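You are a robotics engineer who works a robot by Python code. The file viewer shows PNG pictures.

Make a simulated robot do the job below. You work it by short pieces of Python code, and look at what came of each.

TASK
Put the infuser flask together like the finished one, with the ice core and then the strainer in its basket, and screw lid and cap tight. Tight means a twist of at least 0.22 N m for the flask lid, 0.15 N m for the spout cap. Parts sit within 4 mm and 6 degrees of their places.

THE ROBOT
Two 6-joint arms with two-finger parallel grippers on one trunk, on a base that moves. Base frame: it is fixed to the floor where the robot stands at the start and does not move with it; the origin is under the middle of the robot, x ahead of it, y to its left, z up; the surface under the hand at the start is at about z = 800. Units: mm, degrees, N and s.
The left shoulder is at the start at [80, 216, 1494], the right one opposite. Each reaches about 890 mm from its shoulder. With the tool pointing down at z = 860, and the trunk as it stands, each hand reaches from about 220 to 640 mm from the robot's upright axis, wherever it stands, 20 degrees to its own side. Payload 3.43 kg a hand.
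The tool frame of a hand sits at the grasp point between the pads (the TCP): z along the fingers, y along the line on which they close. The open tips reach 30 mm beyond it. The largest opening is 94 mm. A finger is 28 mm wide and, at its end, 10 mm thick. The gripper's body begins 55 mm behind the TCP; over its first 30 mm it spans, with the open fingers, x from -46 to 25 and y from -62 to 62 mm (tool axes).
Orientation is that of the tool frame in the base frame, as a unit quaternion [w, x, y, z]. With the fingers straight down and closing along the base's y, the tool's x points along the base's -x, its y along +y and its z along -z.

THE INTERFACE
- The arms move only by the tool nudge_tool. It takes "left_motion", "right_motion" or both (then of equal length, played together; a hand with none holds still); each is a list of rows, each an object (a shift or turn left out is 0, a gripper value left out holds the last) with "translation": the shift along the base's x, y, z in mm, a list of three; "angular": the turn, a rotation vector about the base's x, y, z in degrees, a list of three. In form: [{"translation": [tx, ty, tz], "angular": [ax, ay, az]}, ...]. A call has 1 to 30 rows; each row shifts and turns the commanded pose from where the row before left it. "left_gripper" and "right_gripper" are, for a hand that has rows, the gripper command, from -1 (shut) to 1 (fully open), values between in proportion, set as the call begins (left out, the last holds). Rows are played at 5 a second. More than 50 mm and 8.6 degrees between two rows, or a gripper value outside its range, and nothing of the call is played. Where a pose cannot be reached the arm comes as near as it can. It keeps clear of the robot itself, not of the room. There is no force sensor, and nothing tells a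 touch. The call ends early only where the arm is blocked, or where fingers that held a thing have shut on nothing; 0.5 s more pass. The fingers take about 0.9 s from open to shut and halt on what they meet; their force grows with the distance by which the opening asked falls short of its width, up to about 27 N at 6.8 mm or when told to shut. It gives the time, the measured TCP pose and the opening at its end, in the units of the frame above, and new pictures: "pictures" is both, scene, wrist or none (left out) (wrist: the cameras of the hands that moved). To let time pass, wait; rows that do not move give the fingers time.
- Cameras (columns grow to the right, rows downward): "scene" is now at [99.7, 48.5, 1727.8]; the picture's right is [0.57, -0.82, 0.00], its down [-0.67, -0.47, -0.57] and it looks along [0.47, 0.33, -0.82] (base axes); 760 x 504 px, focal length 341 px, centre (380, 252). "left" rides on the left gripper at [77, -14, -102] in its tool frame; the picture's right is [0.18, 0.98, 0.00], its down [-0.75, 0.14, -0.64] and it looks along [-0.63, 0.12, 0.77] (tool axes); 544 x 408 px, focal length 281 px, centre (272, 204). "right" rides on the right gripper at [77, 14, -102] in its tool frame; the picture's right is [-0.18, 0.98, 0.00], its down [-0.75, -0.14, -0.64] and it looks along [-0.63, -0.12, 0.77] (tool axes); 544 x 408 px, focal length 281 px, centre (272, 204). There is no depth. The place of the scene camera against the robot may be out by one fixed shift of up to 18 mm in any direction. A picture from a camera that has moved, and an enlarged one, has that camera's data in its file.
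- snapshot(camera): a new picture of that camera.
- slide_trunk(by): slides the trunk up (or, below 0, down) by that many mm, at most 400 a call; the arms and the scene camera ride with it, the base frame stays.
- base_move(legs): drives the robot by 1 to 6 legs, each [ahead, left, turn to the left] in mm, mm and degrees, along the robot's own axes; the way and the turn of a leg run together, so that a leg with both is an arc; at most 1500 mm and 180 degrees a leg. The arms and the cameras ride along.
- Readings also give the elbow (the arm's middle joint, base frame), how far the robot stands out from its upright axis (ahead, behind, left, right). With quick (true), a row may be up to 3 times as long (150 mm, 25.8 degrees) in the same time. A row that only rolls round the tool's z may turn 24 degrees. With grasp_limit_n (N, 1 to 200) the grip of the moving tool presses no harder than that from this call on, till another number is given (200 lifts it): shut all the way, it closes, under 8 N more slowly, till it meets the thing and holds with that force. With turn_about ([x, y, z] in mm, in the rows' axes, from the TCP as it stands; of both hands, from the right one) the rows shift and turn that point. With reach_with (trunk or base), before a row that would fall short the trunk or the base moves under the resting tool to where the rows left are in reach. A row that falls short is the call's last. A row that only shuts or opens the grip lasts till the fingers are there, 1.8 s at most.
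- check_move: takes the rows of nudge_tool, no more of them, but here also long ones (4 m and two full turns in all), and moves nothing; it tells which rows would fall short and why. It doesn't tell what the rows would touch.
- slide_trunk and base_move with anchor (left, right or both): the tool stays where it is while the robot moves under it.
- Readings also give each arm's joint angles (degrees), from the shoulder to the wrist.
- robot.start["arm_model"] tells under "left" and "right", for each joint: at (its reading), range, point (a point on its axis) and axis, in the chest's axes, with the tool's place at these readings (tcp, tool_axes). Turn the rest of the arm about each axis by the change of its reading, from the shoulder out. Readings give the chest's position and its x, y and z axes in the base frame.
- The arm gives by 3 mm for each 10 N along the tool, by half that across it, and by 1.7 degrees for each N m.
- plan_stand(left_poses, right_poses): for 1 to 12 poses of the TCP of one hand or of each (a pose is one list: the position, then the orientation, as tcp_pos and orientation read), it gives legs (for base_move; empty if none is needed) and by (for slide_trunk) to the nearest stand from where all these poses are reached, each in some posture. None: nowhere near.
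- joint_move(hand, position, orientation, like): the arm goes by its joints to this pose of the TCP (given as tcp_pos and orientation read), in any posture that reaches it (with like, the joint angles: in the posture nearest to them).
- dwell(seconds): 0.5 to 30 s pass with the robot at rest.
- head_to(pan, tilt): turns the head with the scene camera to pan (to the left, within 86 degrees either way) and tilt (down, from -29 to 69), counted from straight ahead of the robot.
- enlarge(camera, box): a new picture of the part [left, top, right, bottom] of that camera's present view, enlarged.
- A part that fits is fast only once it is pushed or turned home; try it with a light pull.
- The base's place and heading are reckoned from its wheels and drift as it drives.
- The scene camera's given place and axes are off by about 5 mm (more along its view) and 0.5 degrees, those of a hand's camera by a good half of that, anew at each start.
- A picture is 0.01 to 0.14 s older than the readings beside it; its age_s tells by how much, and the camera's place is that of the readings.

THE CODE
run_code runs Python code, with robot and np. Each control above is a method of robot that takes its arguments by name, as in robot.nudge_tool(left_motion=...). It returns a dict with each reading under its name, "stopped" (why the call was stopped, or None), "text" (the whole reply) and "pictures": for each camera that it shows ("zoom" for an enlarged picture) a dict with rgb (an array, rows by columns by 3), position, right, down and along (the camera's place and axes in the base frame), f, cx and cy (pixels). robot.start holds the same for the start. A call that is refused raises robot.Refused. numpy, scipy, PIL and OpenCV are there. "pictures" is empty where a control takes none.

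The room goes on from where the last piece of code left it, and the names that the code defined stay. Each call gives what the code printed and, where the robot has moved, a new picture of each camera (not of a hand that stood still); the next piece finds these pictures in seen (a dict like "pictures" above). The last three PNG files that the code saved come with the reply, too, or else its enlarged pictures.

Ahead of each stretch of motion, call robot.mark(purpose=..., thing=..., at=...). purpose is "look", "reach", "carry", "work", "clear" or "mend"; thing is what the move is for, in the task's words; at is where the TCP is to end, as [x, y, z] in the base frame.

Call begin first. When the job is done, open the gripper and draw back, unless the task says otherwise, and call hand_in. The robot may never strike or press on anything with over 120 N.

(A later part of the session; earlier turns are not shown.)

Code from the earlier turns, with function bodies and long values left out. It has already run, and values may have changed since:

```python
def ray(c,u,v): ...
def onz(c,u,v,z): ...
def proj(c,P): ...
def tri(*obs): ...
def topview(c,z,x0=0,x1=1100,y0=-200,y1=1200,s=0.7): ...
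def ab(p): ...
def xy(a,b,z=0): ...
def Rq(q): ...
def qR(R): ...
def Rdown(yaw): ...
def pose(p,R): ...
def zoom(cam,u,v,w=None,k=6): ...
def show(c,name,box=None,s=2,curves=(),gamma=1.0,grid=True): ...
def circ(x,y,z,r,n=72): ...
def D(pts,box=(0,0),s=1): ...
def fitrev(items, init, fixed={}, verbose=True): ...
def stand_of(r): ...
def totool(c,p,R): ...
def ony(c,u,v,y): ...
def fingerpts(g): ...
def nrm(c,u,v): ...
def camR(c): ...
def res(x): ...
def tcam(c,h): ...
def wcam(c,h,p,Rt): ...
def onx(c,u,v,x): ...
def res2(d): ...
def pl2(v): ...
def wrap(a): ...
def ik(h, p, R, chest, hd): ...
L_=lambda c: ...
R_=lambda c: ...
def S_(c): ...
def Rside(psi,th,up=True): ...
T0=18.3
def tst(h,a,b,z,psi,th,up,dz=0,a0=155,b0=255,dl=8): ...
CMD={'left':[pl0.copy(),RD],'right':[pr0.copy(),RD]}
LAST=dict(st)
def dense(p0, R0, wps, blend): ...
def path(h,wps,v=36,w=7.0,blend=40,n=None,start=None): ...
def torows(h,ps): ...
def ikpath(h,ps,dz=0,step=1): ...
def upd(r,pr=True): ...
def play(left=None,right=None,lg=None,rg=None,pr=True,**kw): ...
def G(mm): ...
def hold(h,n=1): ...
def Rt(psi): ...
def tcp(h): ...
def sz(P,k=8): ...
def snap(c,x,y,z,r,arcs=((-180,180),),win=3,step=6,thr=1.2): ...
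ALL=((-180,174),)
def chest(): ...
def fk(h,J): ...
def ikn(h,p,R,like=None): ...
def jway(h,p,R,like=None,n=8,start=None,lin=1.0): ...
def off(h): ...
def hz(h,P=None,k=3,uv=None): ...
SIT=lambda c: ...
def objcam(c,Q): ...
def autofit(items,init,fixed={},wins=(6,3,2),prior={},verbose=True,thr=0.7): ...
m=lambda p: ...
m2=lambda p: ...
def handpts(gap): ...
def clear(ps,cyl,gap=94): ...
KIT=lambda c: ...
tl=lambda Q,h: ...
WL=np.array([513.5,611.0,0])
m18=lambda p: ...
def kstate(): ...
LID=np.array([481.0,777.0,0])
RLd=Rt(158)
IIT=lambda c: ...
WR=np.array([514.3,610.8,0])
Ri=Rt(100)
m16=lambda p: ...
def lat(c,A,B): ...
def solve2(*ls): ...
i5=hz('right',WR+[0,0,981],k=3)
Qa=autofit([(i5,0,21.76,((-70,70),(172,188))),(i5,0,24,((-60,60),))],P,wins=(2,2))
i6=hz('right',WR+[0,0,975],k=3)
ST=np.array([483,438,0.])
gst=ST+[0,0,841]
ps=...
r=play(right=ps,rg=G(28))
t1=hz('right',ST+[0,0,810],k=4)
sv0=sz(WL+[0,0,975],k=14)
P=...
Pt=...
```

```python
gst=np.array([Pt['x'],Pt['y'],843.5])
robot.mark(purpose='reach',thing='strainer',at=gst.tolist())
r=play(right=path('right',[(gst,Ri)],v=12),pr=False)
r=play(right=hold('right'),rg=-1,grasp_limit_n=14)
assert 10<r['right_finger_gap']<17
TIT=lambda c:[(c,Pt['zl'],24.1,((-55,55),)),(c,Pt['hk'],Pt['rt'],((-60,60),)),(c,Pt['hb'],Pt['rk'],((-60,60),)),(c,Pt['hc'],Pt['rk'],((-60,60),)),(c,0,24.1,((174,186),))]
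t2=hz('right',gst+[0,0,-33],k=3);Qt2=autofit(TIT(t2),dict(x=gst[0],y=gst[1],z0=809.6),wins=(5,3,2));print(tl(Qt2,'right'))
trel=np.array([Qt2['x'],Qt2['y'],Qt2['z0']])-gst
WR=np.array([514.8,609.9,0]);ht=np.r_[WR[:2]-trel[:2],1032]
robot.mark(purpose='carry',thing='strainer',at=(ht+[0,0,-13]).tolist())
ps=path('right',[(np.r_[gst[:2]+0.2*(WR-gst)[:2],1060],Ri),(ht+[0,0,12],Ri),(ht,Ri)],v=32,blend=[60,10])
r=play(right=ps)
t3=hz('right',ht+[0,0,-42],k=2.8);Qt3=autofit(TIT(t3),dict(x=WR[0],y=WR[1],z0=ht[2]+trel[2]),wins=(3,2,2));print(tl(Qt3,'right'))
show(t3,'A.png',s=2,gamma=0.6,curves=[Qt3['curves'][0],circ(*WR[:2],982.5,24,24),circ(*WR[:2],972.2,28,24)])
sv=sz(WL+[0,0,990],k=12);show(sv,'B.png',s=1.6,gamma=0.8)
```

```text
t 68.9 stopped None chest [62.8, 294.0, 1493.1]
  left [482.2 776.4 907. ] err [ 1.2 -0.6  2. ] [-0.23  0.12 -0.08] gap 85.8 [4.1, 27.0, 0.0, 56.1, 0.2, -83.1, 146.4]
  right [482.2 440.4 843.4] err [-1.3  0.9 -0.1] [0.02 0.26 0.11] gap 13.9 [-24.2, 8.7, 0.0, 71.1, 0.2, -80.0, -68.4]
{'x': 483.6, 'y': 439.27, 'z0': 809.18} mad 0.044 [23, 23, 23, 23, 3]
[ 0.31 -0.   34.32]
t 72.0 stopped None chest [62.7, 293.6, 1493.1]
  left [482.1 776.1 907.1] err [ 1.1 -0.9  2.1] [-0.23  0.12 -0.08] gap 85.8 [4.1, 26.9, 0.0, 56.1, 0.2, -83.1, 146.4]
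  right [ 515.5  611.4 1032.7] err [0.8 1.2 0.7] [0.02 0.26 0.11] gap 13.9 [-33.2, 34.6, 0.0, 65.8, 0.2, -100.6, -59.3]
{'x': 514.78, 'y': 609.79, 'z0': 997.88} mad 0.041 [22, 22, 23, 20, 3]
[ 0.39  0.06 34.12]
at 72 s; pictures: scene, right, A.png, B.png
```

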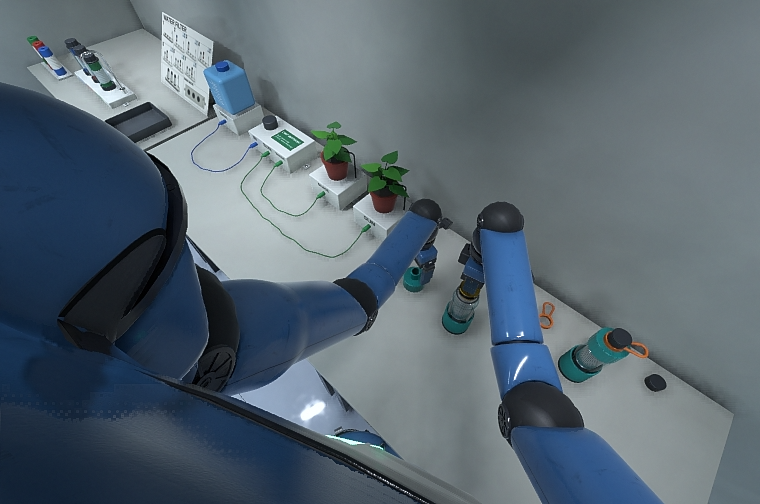

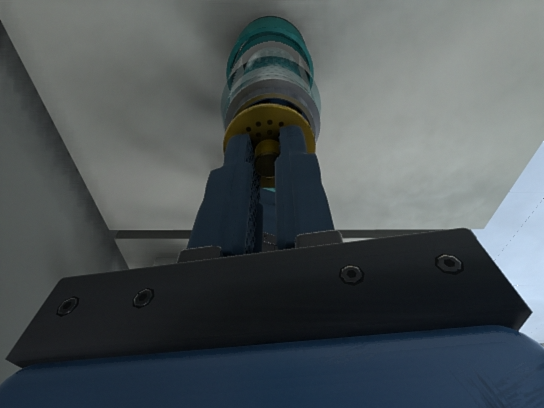

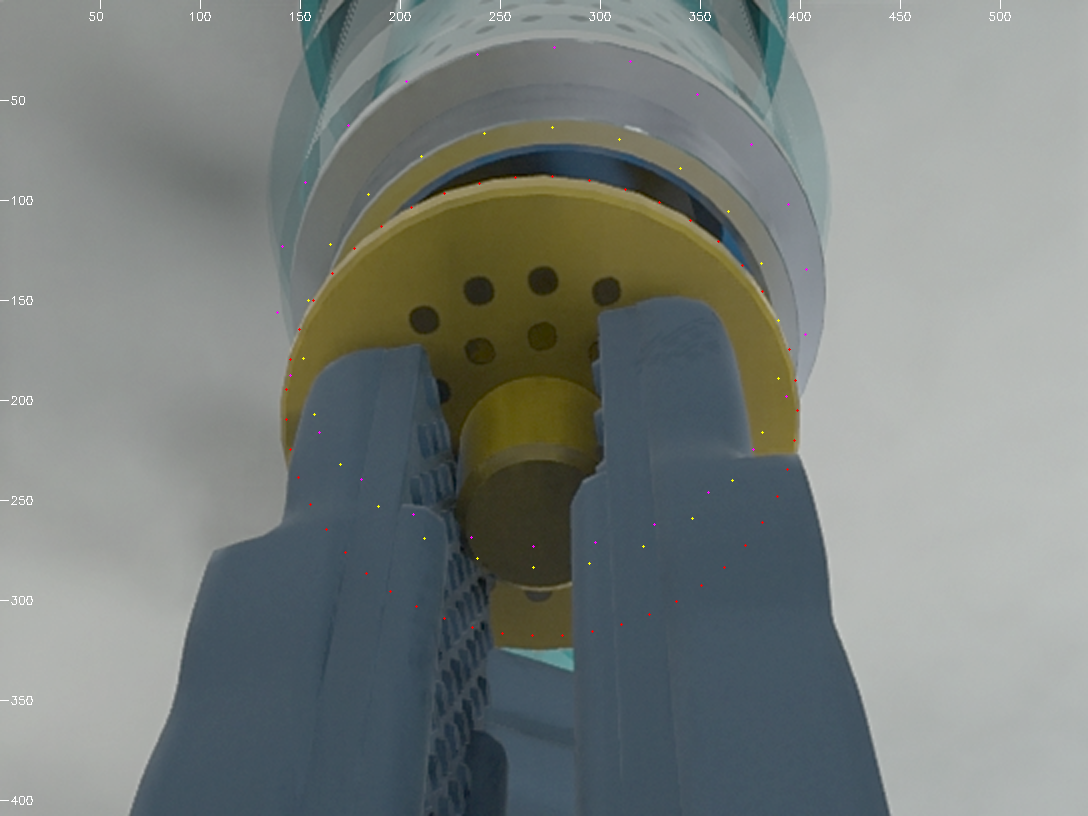

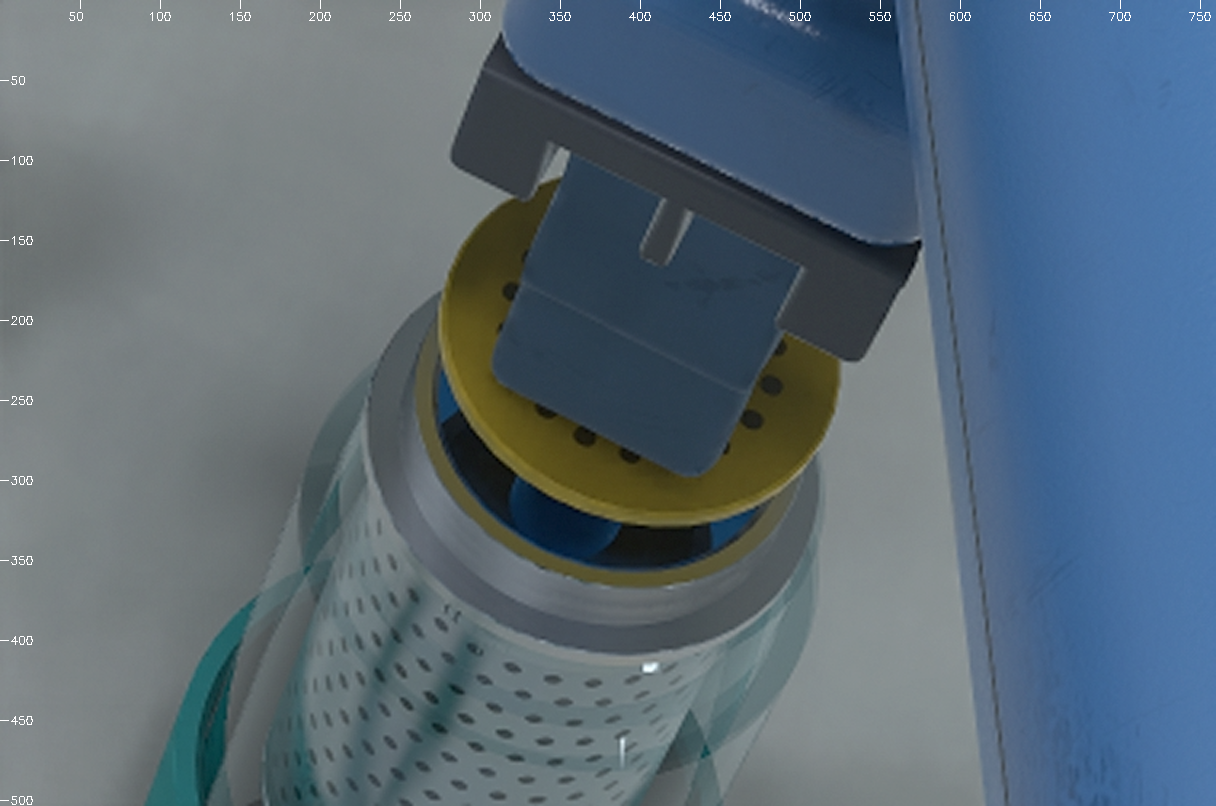

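```python
P=fitrev([(t3,m2([(293,275),(340,145),(440,62),(560,37),(690,68),(790,160),(826,290),(815,360)]),-10.3,28)],dict(x=514,y=610,z0=982))
Qa=autofit([(t3,-10.3,28,((-90,90),)),(t3,0,24,((-50,50),)),(t3,0,21.76,((-40,40),))],P,wins=(3,2))
Qc=autofit([(sv,0,24,((-60,60),)),(sv,-10.3,28,((-80,80),))],dict(x=517.1,y=612.3),dict(z0=981),wins=(3,2))
P=fitrev([(sv,m16([(439,320),(462,410),(540,488),(620,520),(690,526),(770,500),(825,435)]),0,24.1)],dict(x=517,y=612),dict(z0=994))
Qd=autofit([(sv,0,24.1,((-80,80),))],P,dict(z0=994),wins=(3,2))
dd=solve2(lat(t3,Qa,Qt3),lat(sv,Qc,Qd));print(dd)
```

```text
{'x': 513.4, 'y': 608.4, 'z0': 982.7} rms 0.04
{'x': 513.46, 'y': 608.37, 'z0': 983.66} mad 0.076 [36, 21, 17]
{'x': 516.84, 'y': 612.06} mad 0.088 [25, 33]
{'x': 518.6, 'y': 613.1} rms 0.15
{'x': 518.45, 'y': 613.27} mad 0.061 [32]
[(array([-0.95, -0.31]), np.float64(1.7)), (array([-0.53,  0.85]), np.float64(-0.16))]
[-1.43 -1.09]
at 72 s; pictures: none, as the robot has not moved
```

```python
ht2=ht+[-1.4,-1.15,0];e=ht2+[0,0,-13.6]
robot.mark(purpose='carry',thing='strainer',at=e.tolist())
r=play(right=[(ht2+[0,0,z],Ri) for z in(-0.5,-2,-5,-8,-11,-12.8,-13.6)])
t3=hz('right',e+[0,0,-42],k=2.8);Qt3=autofit(TIT(t3),dict(x=e[0],y=e[1],z0=e[2]-34.1),wins=(3,2,2));print(tl(Qt3,'right'))
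Qa=autofit([(t3,-10.3,28,((-90,90),))],dict(x=513.5,y=608.6,z0=982.5),wins=(4,2));print(tl(Qa,'right'))
show(t3,'A.png',s=1.6,gamma=0.6,curves=[Qt3['curves'][0]]+Qa['curves'])
sv=sz(WL+[0,0,985],k=12);show(sv,'B.png',s=1.3,gamma=0.8)
```

```text
t 73.5 stopped None chest [62.8, 294.2, 1493.1]
  left [482.2 776.5 906.9] err [ 1.2 -0.5  1.9] [-0.23  0.12 -0.08] gap 85.8 [4.1, 27.0, 0.0, 56.1, 0.2, -83.1, 146.4]
  right [ 512.1  608.9 1020.2] err [-1.2 -0.1  1.8] [0.02 0.26 0.11] gap 13.9 [-33.3, 34.1, 0.0, 64.4, 0.2, -98.7, -59.3]
{'x': 513.45, 'y': 608.79, 'z0': 984.11} mad 0.04 [21, 22, 24, 20, 2]
[ 0.3  -0.06 34.29]
{'x': 513.42, 'y': 608.56, 'z0': 982.41} mad 0.045 [37]
[ 0.48  0.07 35.99]
at 73 s; pictures: scene, right, A.png, B.png
```

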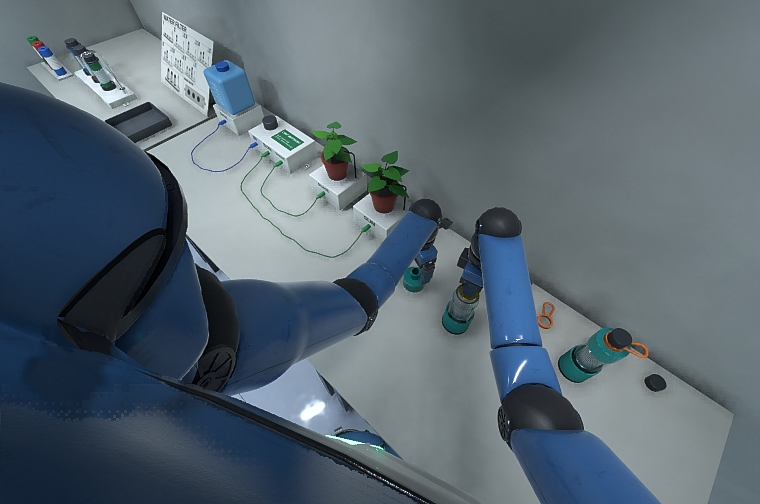

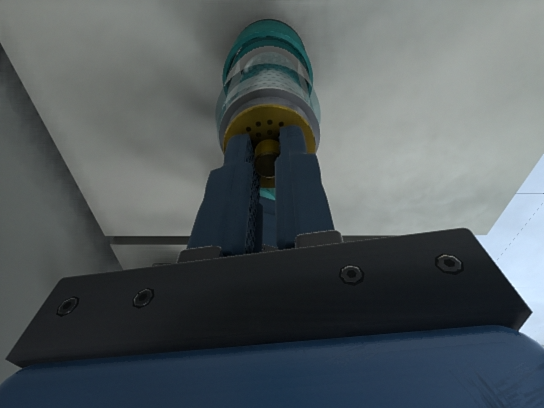

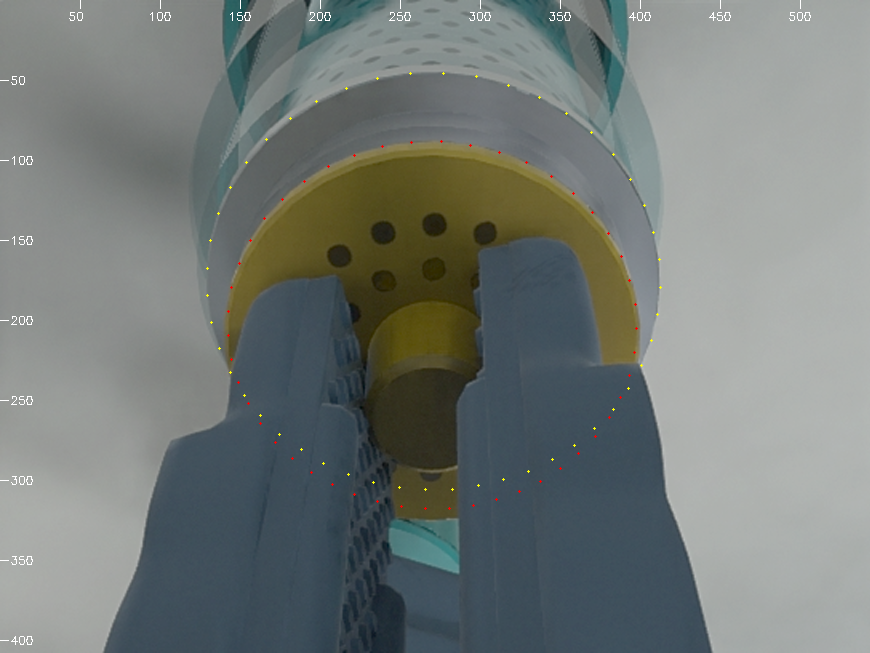

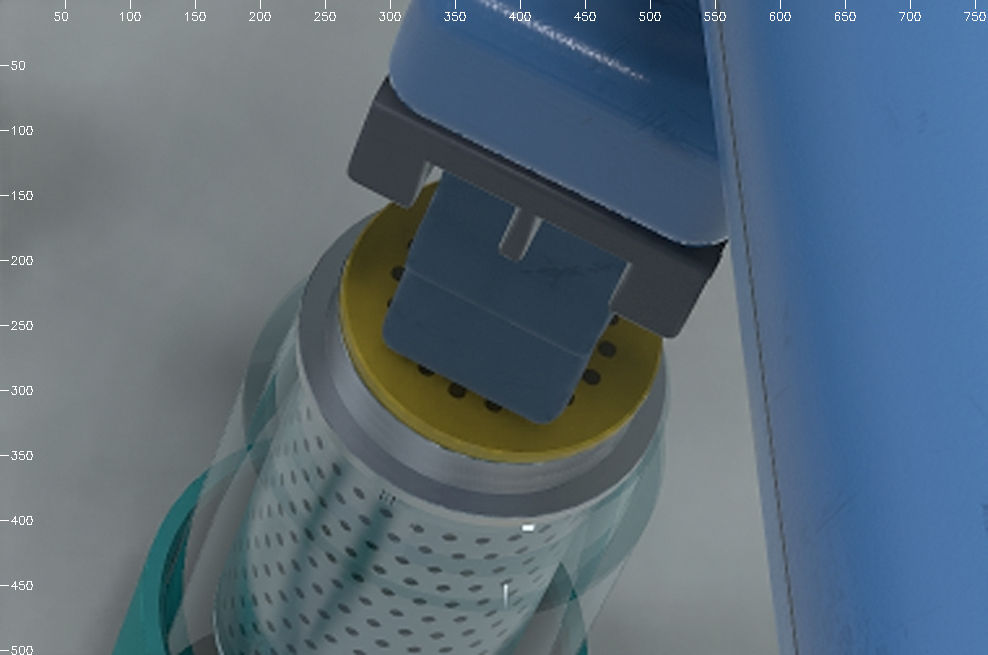

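```python
l1=hz('left',LID+[0,0,835],k=3)
P=fitrev([(l1,[tuple((np.array(p)-[272,204])*l1['f']/281.4+[l1['cx'],l1['cy']]) for p in[(256,153),(275,136),(295,154),(276,171)]],65.7,11.45)],dict(x=481,y=777),dict(z0=798.5))
Pl=autofit([(l1,'ht','ri',ALL),(l1,'h2',34.2,((90,270),)),(l1,'h',34.2,((-60,60),)),(l1,0,34.1,((-45,45),))],dict(x=P['x'],y=P['y'],z0=798.5,ht=65.7,ri=11.45,h2=37.6,h=35.8),wins=(6,3,2),prior=dict(ht=(65.7,0.3)))
show(l1,'A.png',s=1.8,gamma=0.6,curves=Pl['curves'])
WR=np.array([513.4,608.6,0])
def dr(psi): return xy(np.cos(np.radians(psi)),np.sin(np.radians(psi)))
Rh=Rside(66+T0,12,False);gh=WR+[0,0,906]-Rh.apply([0,0,12])
wp=[(WR-d*dr(psi)+[0,0,z],Rside(psi+T0,th,False)) for d,z,psi,th in[(8,1020,97,83),(30,1000,90,66),(42,965,80,45),(38,928,71,24)]]+[(gh,Rh)]
psr=path('right',wp,v=24,w=7,blend=15)
ikpath('right',psr,step=2)
print(clear(psr,dict(bottle=(*WR[:2],33,948),neck=(*WR[:2],29,986),knob=(*WR[:2],8,1000),sleeve=(*WR[:2],38,870),lefthand=(*LID[:2],70,1100)),94))
print(robot.check_move(right_motion=torows('right',psr))['text'])
```

```text
{'x': 481.3, 'y': 777.2} rms 0.37
{'x': 480.94, 'y': 777.44, 'z0': 801.24, 'ht': 62.65, 'ri': 11.45, 'h2': 34.53, 'h': 34.45} mad 0.047 [71, 37, 25, 8]
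0 [-32.  33.  66.   2. -98. -59.] m16 dJ2 tcp [679. 414.] 1019 wrist [680. 406.] 1223
2 [-27.  27.  74.  12. -94. -58.] m21 dJ5 tcp [679. 400.] 1012 wrist [682. 352.] 1211
4 [-22.  20.  79.  22. -85. -58.] m30 dJ5 tcp [677. 386.] 996 wrist [675. 295.] 1179
6 [-19.  14.  80.  33. -73. -61.] m42 dJ6 tcp [673. 379.] 975 wrist [656. 251.] 1135
8 [-16.   9.  76.  47. -59. -69.] m56 dJ7 tcp [670. 377.] 953 wrist [633. 221.] 1081
10 [-16.   7.  67.  69. -46. -87.] m65 dJ12 tcp [667. 382.] 932 wrist [609. 206.] 1020
12 [ -18.   12.   50.  101.  -41. -117.] m48 dJ15 tcp [672. 401.] 912 wrist [595. 218.] 963
13 [ -19.   14.   44.  110.  -41. -125.] m42 dJ8 tcp [674. 406.] 908 wrist [592. 223.] 951
{'bottle': 13.4, 'neck': 17.4, 'knob': 38.4, 'sleeve': 21.7, 'lefthand': 52.1}
every row is in reach
at 73 s; pictures: scene, A.png
```

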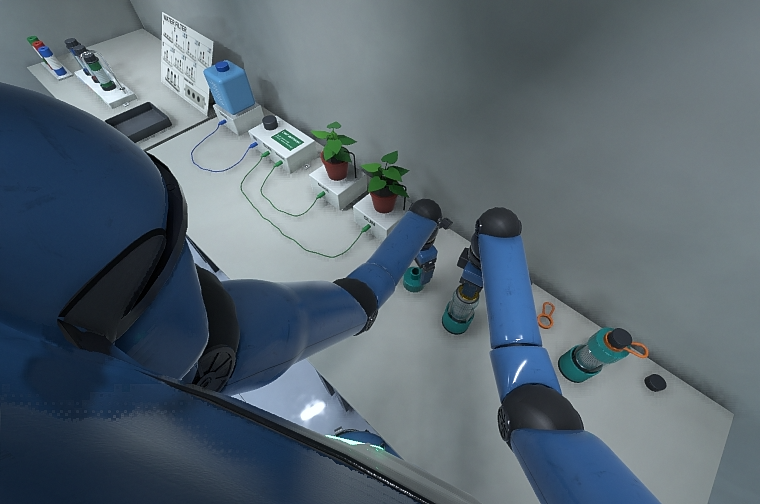

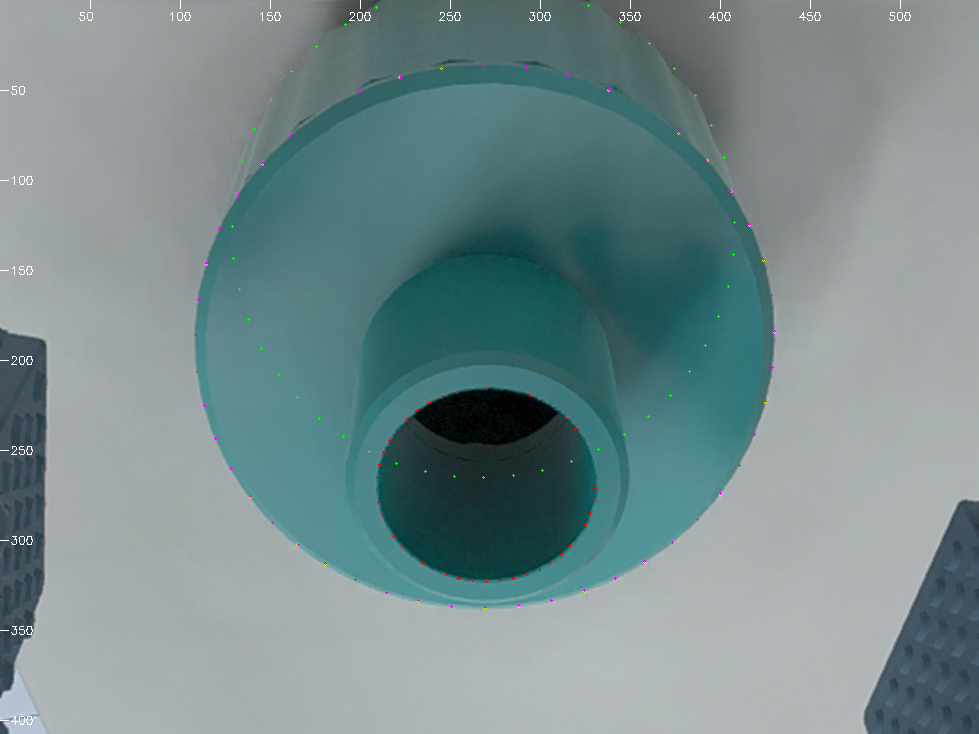

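```python
robot.mark(purpose='clear',thing='strainer',at=(CMD['right'][0]+[0,0,7]).tolist())
p0=CMD['right'][0].copy()
r=play(right=[(p0+[0,0,z],Ri) for z in(0.5,1)],rg=1,pr=False);print(r['right_finger_gap'])
assert r['right_finger_gap']>40
wp[0]=(wp[0][0]+[0,0,4],wp[0][1]);wp[1]=(wp[1][0]+[0,0,4],wp[1][1])
psr=path('right',wp,v=24,w=7,blend=15)
gl_=np.array([Pl['x'],Pl['y'],844.5]);psl=path('left',[(gl_,RLd)],v=14)
robot.mark(purpose='reach',thing='flask body and flask lid',at=gh.tolist())
r=play(right=psr,left=hold('left',len(psr)-len(psl))+psl)
LIT=lambda c:[(c,28.15,11.45,ALL),(c,0,34.2,((-50,50),(150,210)))]
l2=hz('left',gl_+[0,0,-10],k=1.9);Ql=autofit(LIT(l2),dict(x=gl_[0],y=gl_[1],z0=835.7),wins=(6,3,2));print(tl(Ql,'left'))
show(l2,'A.png',s=1.5,gamma=0.6,curves=Ql['curves'])
h2=hz('right',WR+[0,0,860],k=1.6);show(h2,'B.png',s=2,gamma=0.6,curves=[circ(*WR[:2],870.5,37.75,36),circ(*WR[:2],811,37.75,36)])
```

```text
93.5
t 78.2 stopped None chest [62.8, 294.0, 1493.1]
  left [482.8 775.2 846.2] err [ 1.9 -2.2  1.7] [-0.23  0.12 -0.08] gap 85.8 [4.0, 33.8, 0.0, 32.3, 0.2, -66.2, 146.3]
  right [511.6 595.9 908.5] err [-0.6 -1.   0. ] [-0.19 -0.12  0.06] gap 93.5 [-19.2, 13.2, 0.0, 45.3, 109.4, -40.8, -124.9]
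{'x': 481.15, 'y': 777.54, 'z0': 836.48} mad 0.065 [69, 21]
[ 0.2  -0.12  8.02]
at 78 s; pictures: scene, right, left, A.png, B.png
```

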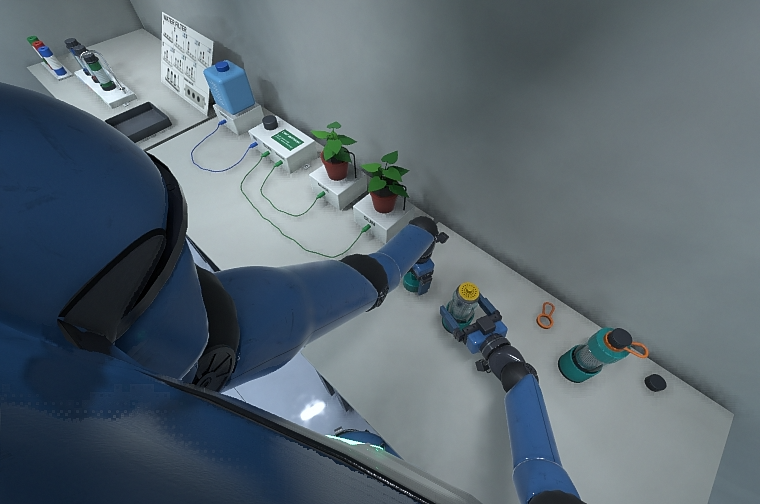

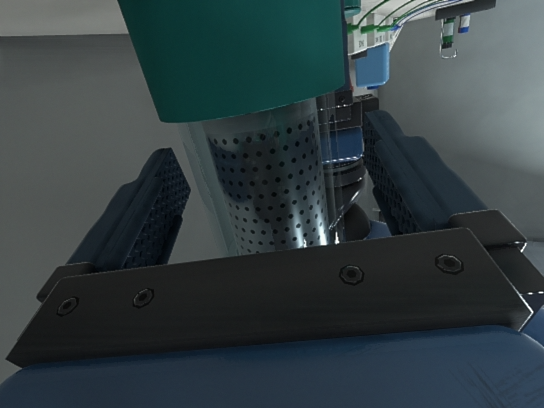

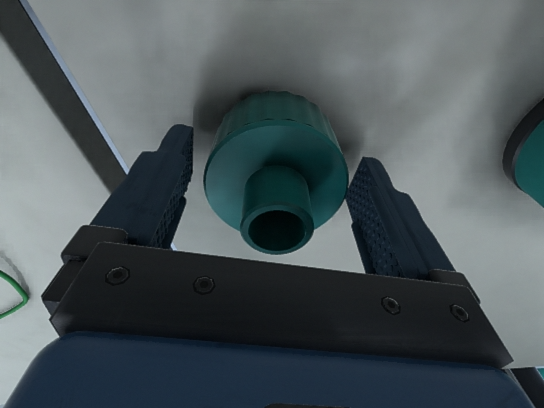

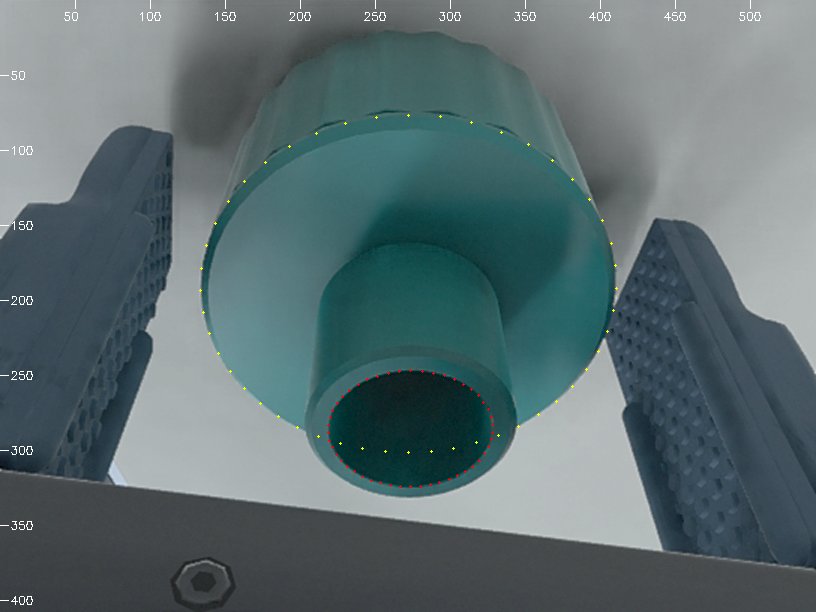

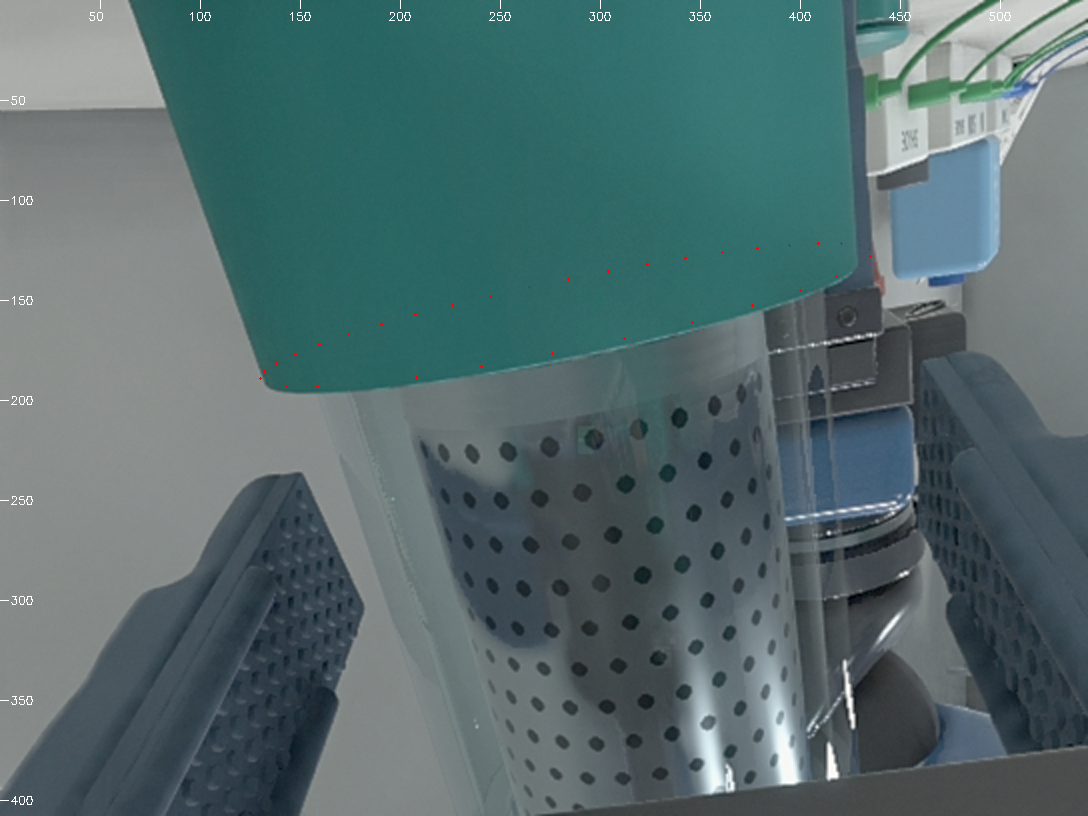

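```python
robot.mark(purpose='reach',thing='flask body and flask lid',at=gh.tolist())
r=play(right=hold('right'),left=hold('left'),rg=-1,lg=-1,grasp_limit_n=26)
assert 60<r['right_finger_gap']<70 and 62<r['left_finger_gap']<72
sv0=sz(WL+[0,0,975],k=12)
Qs0=autofit([(sv0,2.2,24.1,((100,260),)),(sv0,-10.3,28,((-80,80),))],dict(x=517,y=612.2),dict(z0=981),wins=(8,4,2))
show(sv0,'C.png',s=1.2,gamma=0.8,curves=Qs0['curves'])
l2=hz('left',gl_+[0,0,-10],k=1.9);Ql=autofit(LIT(l2),dict(x=gl_[0],y=gl_[1],z0=836.4),wins=(4,3,2));print(tl(Ql,'left'))
lrel=np.array([Ql['x'],Ql['y'],Ql['z0']])-gl_
WL=np.array([513.0+Qs0['x']-517.3,612.0+Qs0['y']-612.3,0])
hl_=np.r_[WL[:2]-lrel[:2],844.5+180]
robot.mark(purpose='carry',thing='flask lid',at=(hl_+[0,0,-26]).tolist())
ps=path('left',[(np.r_[gl_[:2]+0.2*(hl_-gl_)[:2],1068],RLd),(hl_+[0,0,36],RLd),(hl_,RLd)],v=26,blend=[60,10])
ikpath('left',ps,step=3)
r=play(left=ps,grasp_limit_n=12)
l3=hz('left',hl_+[0,0,-10],k=1.9);Ql3=autofit(LIT(l3),dict(x=WL[0],y=WL[1],z0=hl_[2]+lrel[2]),wins=(4,3,2));print(tl(Ql3,'left'))
l4=hz('left',WL+[0,0,930],k=3);show(l4,'A.png',s=2,gamma=0.6,curves=[circ(*WL[:2],868.5,37.75,24),circ(*WL[:2],946,33,24)])
sv=sz(WL+[0,0,975],k=10);show(sv,'B.png',s=1.6,gamma=0.8)
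```

```text
t 79.5 stopped None chest [62.5, 293.8, 1493.1]
  left [481.3 775.2 846.1] err [ 0.4 -2.2  1.6] [-0.23  0.12 -0.08] gap 67.8 [4.1, 34.0, 0.0, 31.9, 0.2, -66.0, 146.2]
  right [511.8 595.5 908.7] err [-0.4 -1.4  0.2] [-0.13 -0.09 -0.11] gap 66.0 [-19.2, 13.2, 0.0, 45.4, 109.3, -40.8, -124.7]
{'x': 517.22, 'y': 612.39} mad 0.111 [33, 22]
{'x': 481.11, 'y': 777.49, 'z0': 836.59} mad 0.076 [70, 21]
[ 0.17 -0.06  7.91]
0 [  4.  32.  37.   0. -69. 146.] m25 dJ4 tcp [701. 586.] 853 wrist [701. 586.] 1058
3 [  3.  26.  60.   0. -86. 147.] m24 dJ6 tcp [699. 576.] 920 wrist [699. 576.] 1125
6 [   2.   24.   76.    0. -100.  149.] m14 dJ4 tcp [698. 565.] 993 wrist [698. 565.] 1198
9 [  -2.   25.   87.    0. -112.  152.] m3 dJ3 tcp [694. 535.] 1057 wrist [694. 535.] 1262
10 [  -4.   24.   89.    0. -113.  155.] m1 dJ2 tcp [691. 512.] 1064 wrist [691. 512.] 1269
11 [  -7.   24.   90.    0. -114.  157.] m1 dJ2 tcp [688. 488.] 1064 wrist [688. 488.] 1269
12 [ -10.   23.   90.   -0. -114.  160.] m1 dJ2 tcp [685. 463.] 1063 wrist [685. 463.] 1268
13 [ -13.   23.   91.    0. -113.  163.] m1 dJ2 tcp [681. 439.] 1062 wrist [681. 439.] 1267
15 [ -15.   22.   87.    0. -109.  166.] m6 dJ2 tcp [679. 420.] 1034 wrist [679. 420.] 1239
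16 [ -15.   21.   86.    0. -107.  166.] m6 dJ1 tcp [679. 420.] 1024 wrist [679. 420.] 1230
t 83.3 stopped None chest [62.5, 294.0, 1493.1]
  left [ 511.8  609.8 1025. ] err [-0.9 -2.2  0.5] [-0.23  0.12 -0.08] gap 68.5 [-15.2, 21.2, 0.0, 86.3, 0.2, -107.5, 165.7]
  right [511.9 595.6 908.7] err [-0.3 -1.3  0.2] [-0.24 -0.09 -0.22] gap 66.0 [-19.2, 13.2, 0.0, 45.2, 109.4, -40.9, -124.8]
{'x': 512.77, 'y': 612.13, 'z0': 1016.35} mad 0.065 [71, 16]
[ 0.01 -0.08  8.15]
at 83 s; pictures: scene, right, left, C.png, A.png, B.png
```

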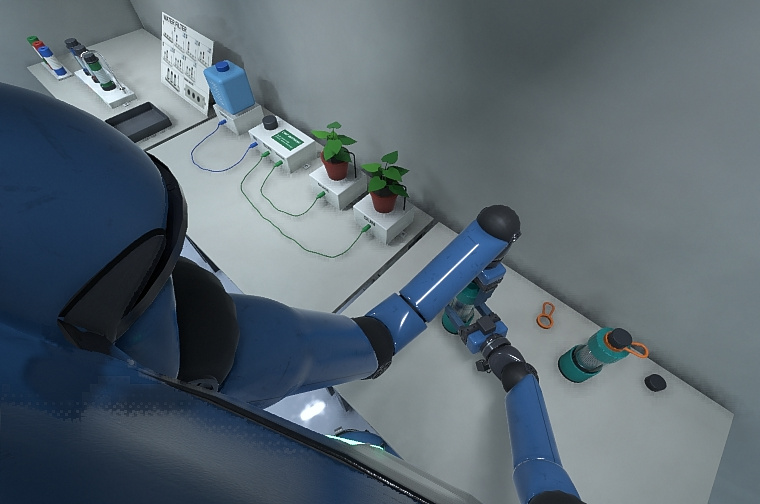

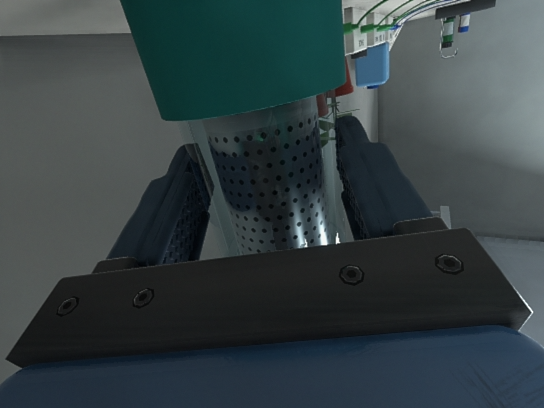

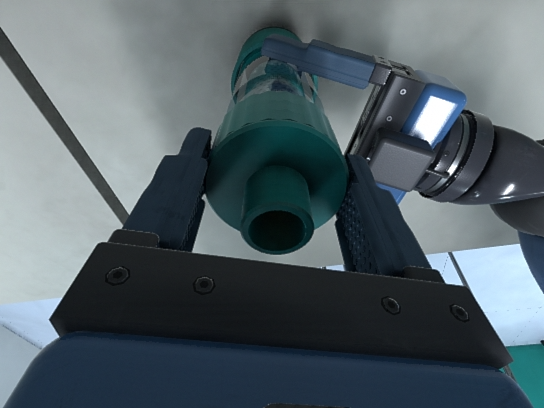

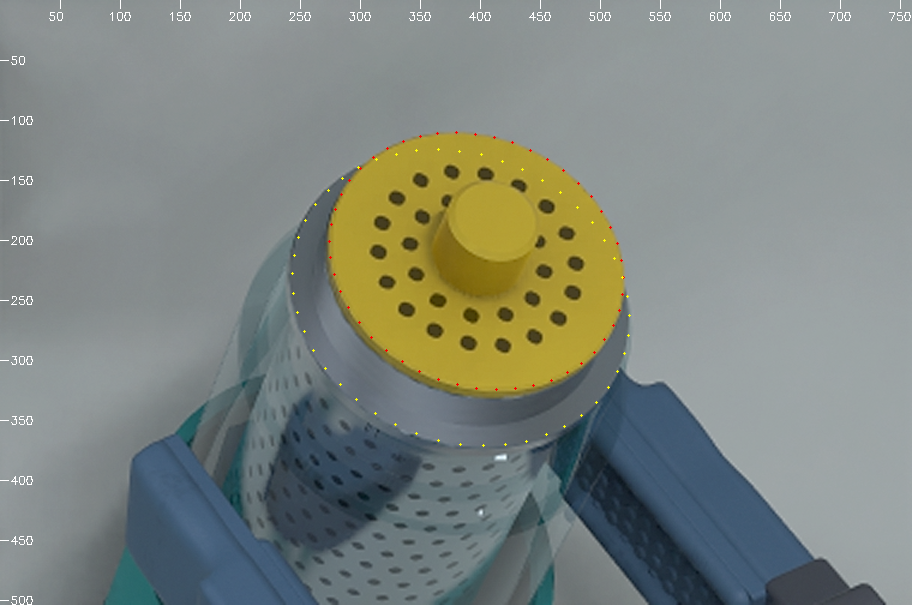

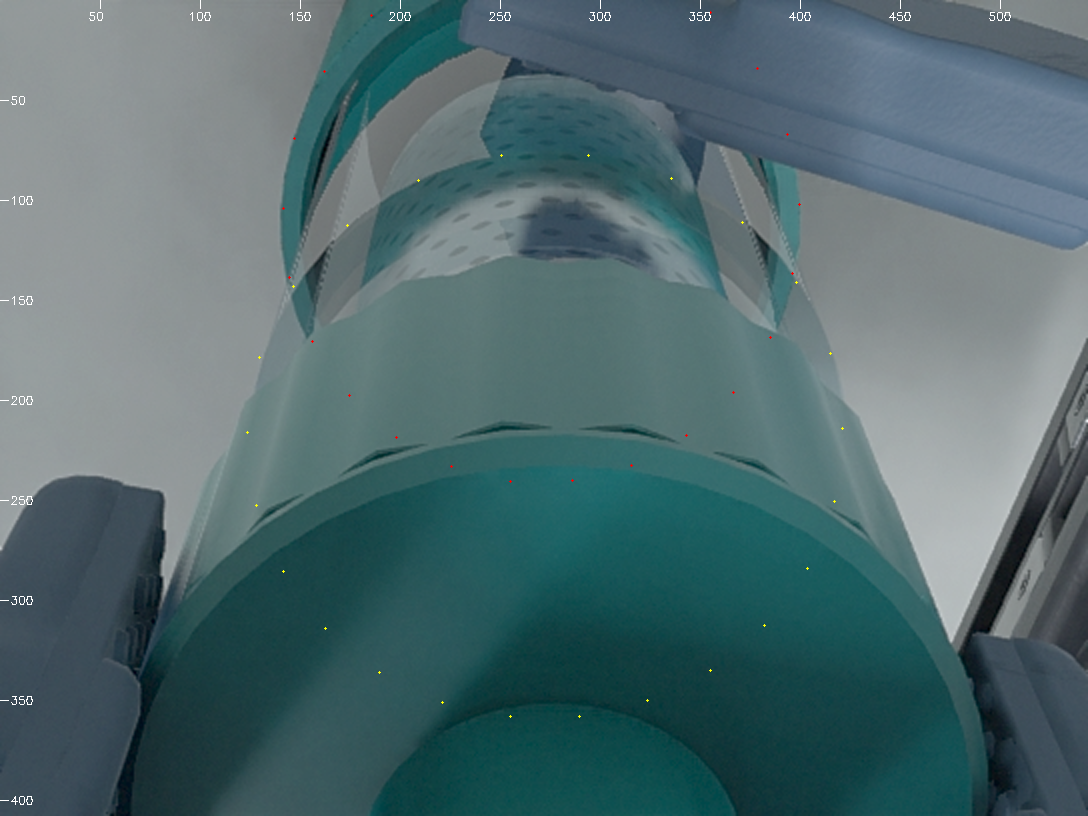

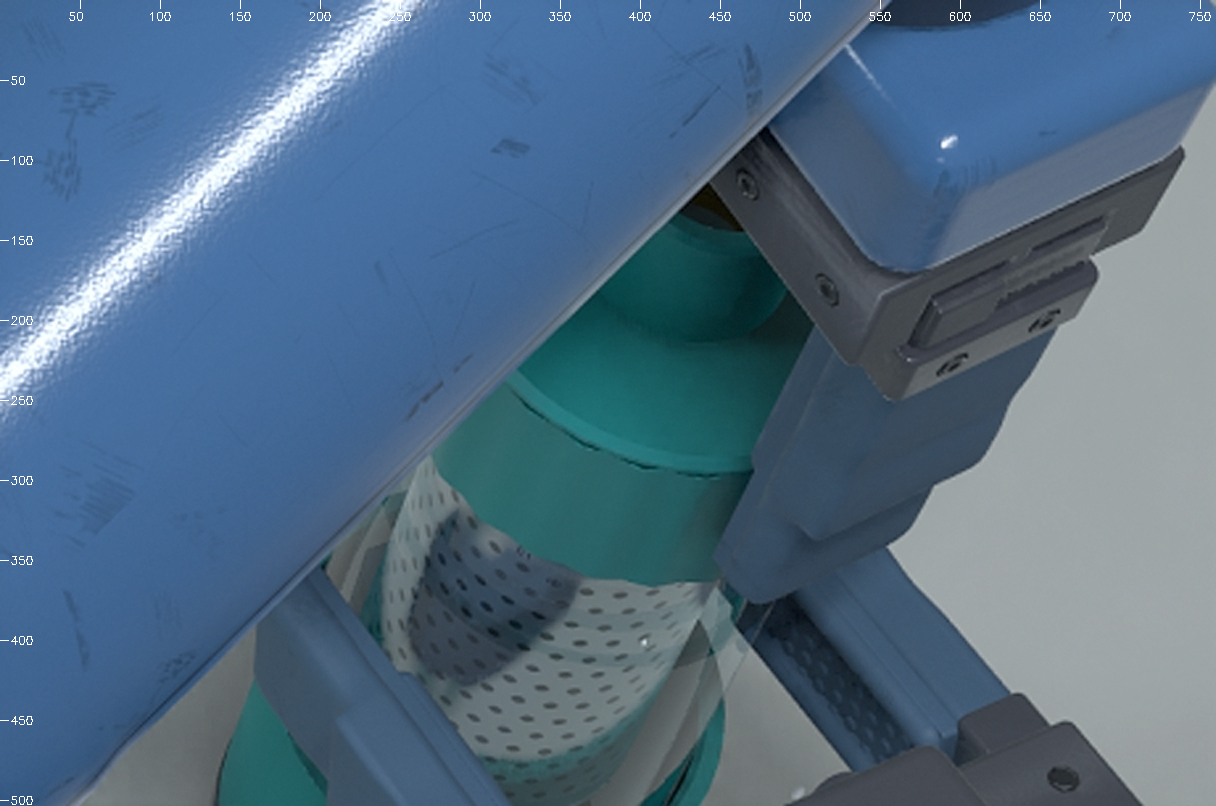

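```python
Qb=autofit([(l4,0,33.0,((-85,85),))],dict(x=WL[0],y=WL[1],z0=946),wins=(4,2),prior=dict(z0=(946.5,1.0)))
l5=hz('left',WL+[0,0,850],k=5)
Qa=autofit([(l5,0,37.75,((-100,100),))],dict(x=WL[0],y=WL[1],z0=868.5),wins=(4,2),prior=dict(z0=(869,1.0)))
show(l5,'B.png',s=1.5,gamma=0.6,curves=Qa['curves'])
sm2=sz([709,357.6,990],k=9)
show(sm2,'A.png',s=1.6,gamma=0.6,curves=[circ(709.3,357.6,988,34.2,24),circ(709.3,357.6,950.7,34.2,24),circ(709.3,357.6,1020,19.9,24),circ(709.3,357.6,990,21.5,24)])
Qm=autofit([(sm2,'zl',34.2,((-100,100),)),(sm2,'zb',34.1,((-70,70),)),(sm2,'zc','rc',((90,270),)),(sm2,'zr','rr',((-70,70),))],dict(zl=188,zb=150.7,zc=220,rc=19.9,zr=190,rr=21.5),dict(x=709.3,y=357.6,z0=800),wins=(5,3,2))
```

```text
{'x': 512.73, 'y': 611.76, 'z0': 944.96} mad 0.052 [27]
{'x': 512.75, 'y': 612.25, 'z0': 870.24} mad 0.045 [21]
{'zl': 186.94, 'zb': 150.67, 'zc': 221.67, 'rc': 18.95, 'zr': 188.99, 'rr': 20.89} mad 0.118 [26, 28, 30, 25]
at 83 s; pictures: B.png, A.png
```

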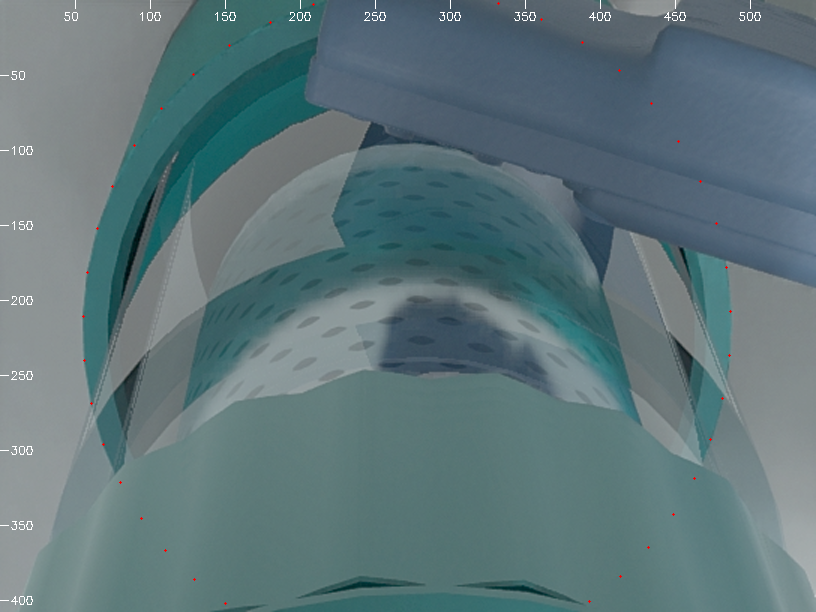

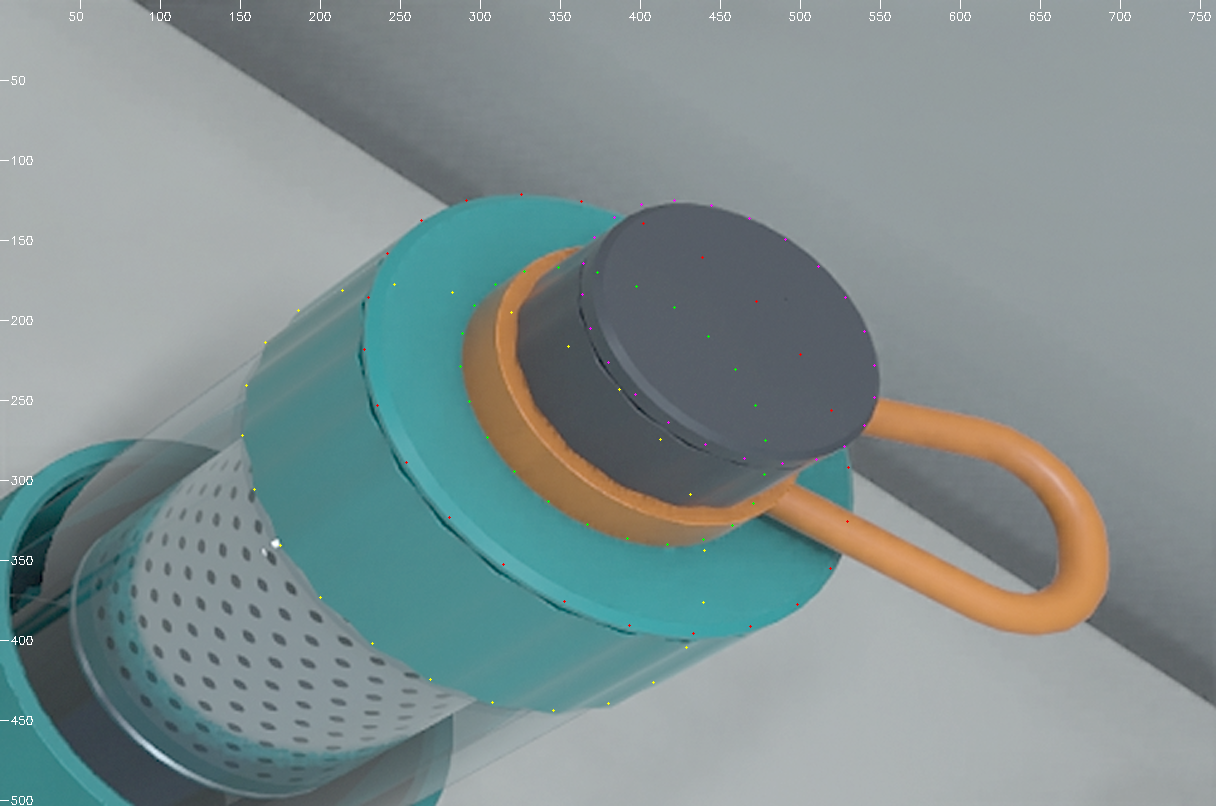

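```python
def lidstate(name=None,arcs=((-15,40),)):
    p=CMD['left'][0]
    c=hz('left',p+[0,0,-10],k=1.9);Q=autofit(LIT(c),dict(x=p[0],y=p[1],z0=p[2]-8.1),wins=(5,3,2),verbose=False)
    s=sz(WL+[0,0,975],k=10)
    Z=autofit([(s,0,34.2,arcs)],dict(z0=p[2]-7.5),dict(x=517.2,y=612.3),wins=(8,4,2),verbose=False)
    print('cmd z',round(p[2],1),'in hand',tl(Q,'left'),'scene lid edge',round(Z['z0']-800,1),'fk z',round(fk('left',np.array(LAST['left_joint angles'])[[0,1,3,4,5,6]])[0][2]-p[2],1))
    return c,s,Z
lidstate()
cx_=hl_[:2]+[0,-0.15]
robot.mark(purpose='carry',thing='flask lid',at=[cx_[0],cx_[1],999.5])
r=play(left=[(np.r_[cx_,z],RLd) for z in(1022,1018,1014,1010,1006,1003,1001,1000)])
c,s,Z=lidstate();show(s,'B.png',s=1.4,gamma=0.7,curves=Z['curves'])
```

```text
cmd z 1024.5 in hand [ 0.02 -0.09  8.16] scene lid edge 214.0 fk z -0.5
t 85.0 stopped None chest [62.1, 293.3, 1493.2]
  left [ 514.5  608.6 1003.9] err [ 1.8 -3.3  3.9] [-0.23  0.12 -0.08] gap 68.4 [-15.3, 20.9, 0.0, 83.1, 0.2, -104.0, 165.7]
  right [511.8 595.4 908.7] err [-0.4 -1.5  0.2] [ 0.03 -0.16 -0.16] gap 66.0 [-19.1, 13.4, 0.0, 44.9, 109.7, -41.0, -125.1]
cmd z 1000.0 in hand [ 0.09 -0.13  8.21] scene lid edge 193.7 fk z 4.0
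at 85 s; pictures: scene, left, B.png
```

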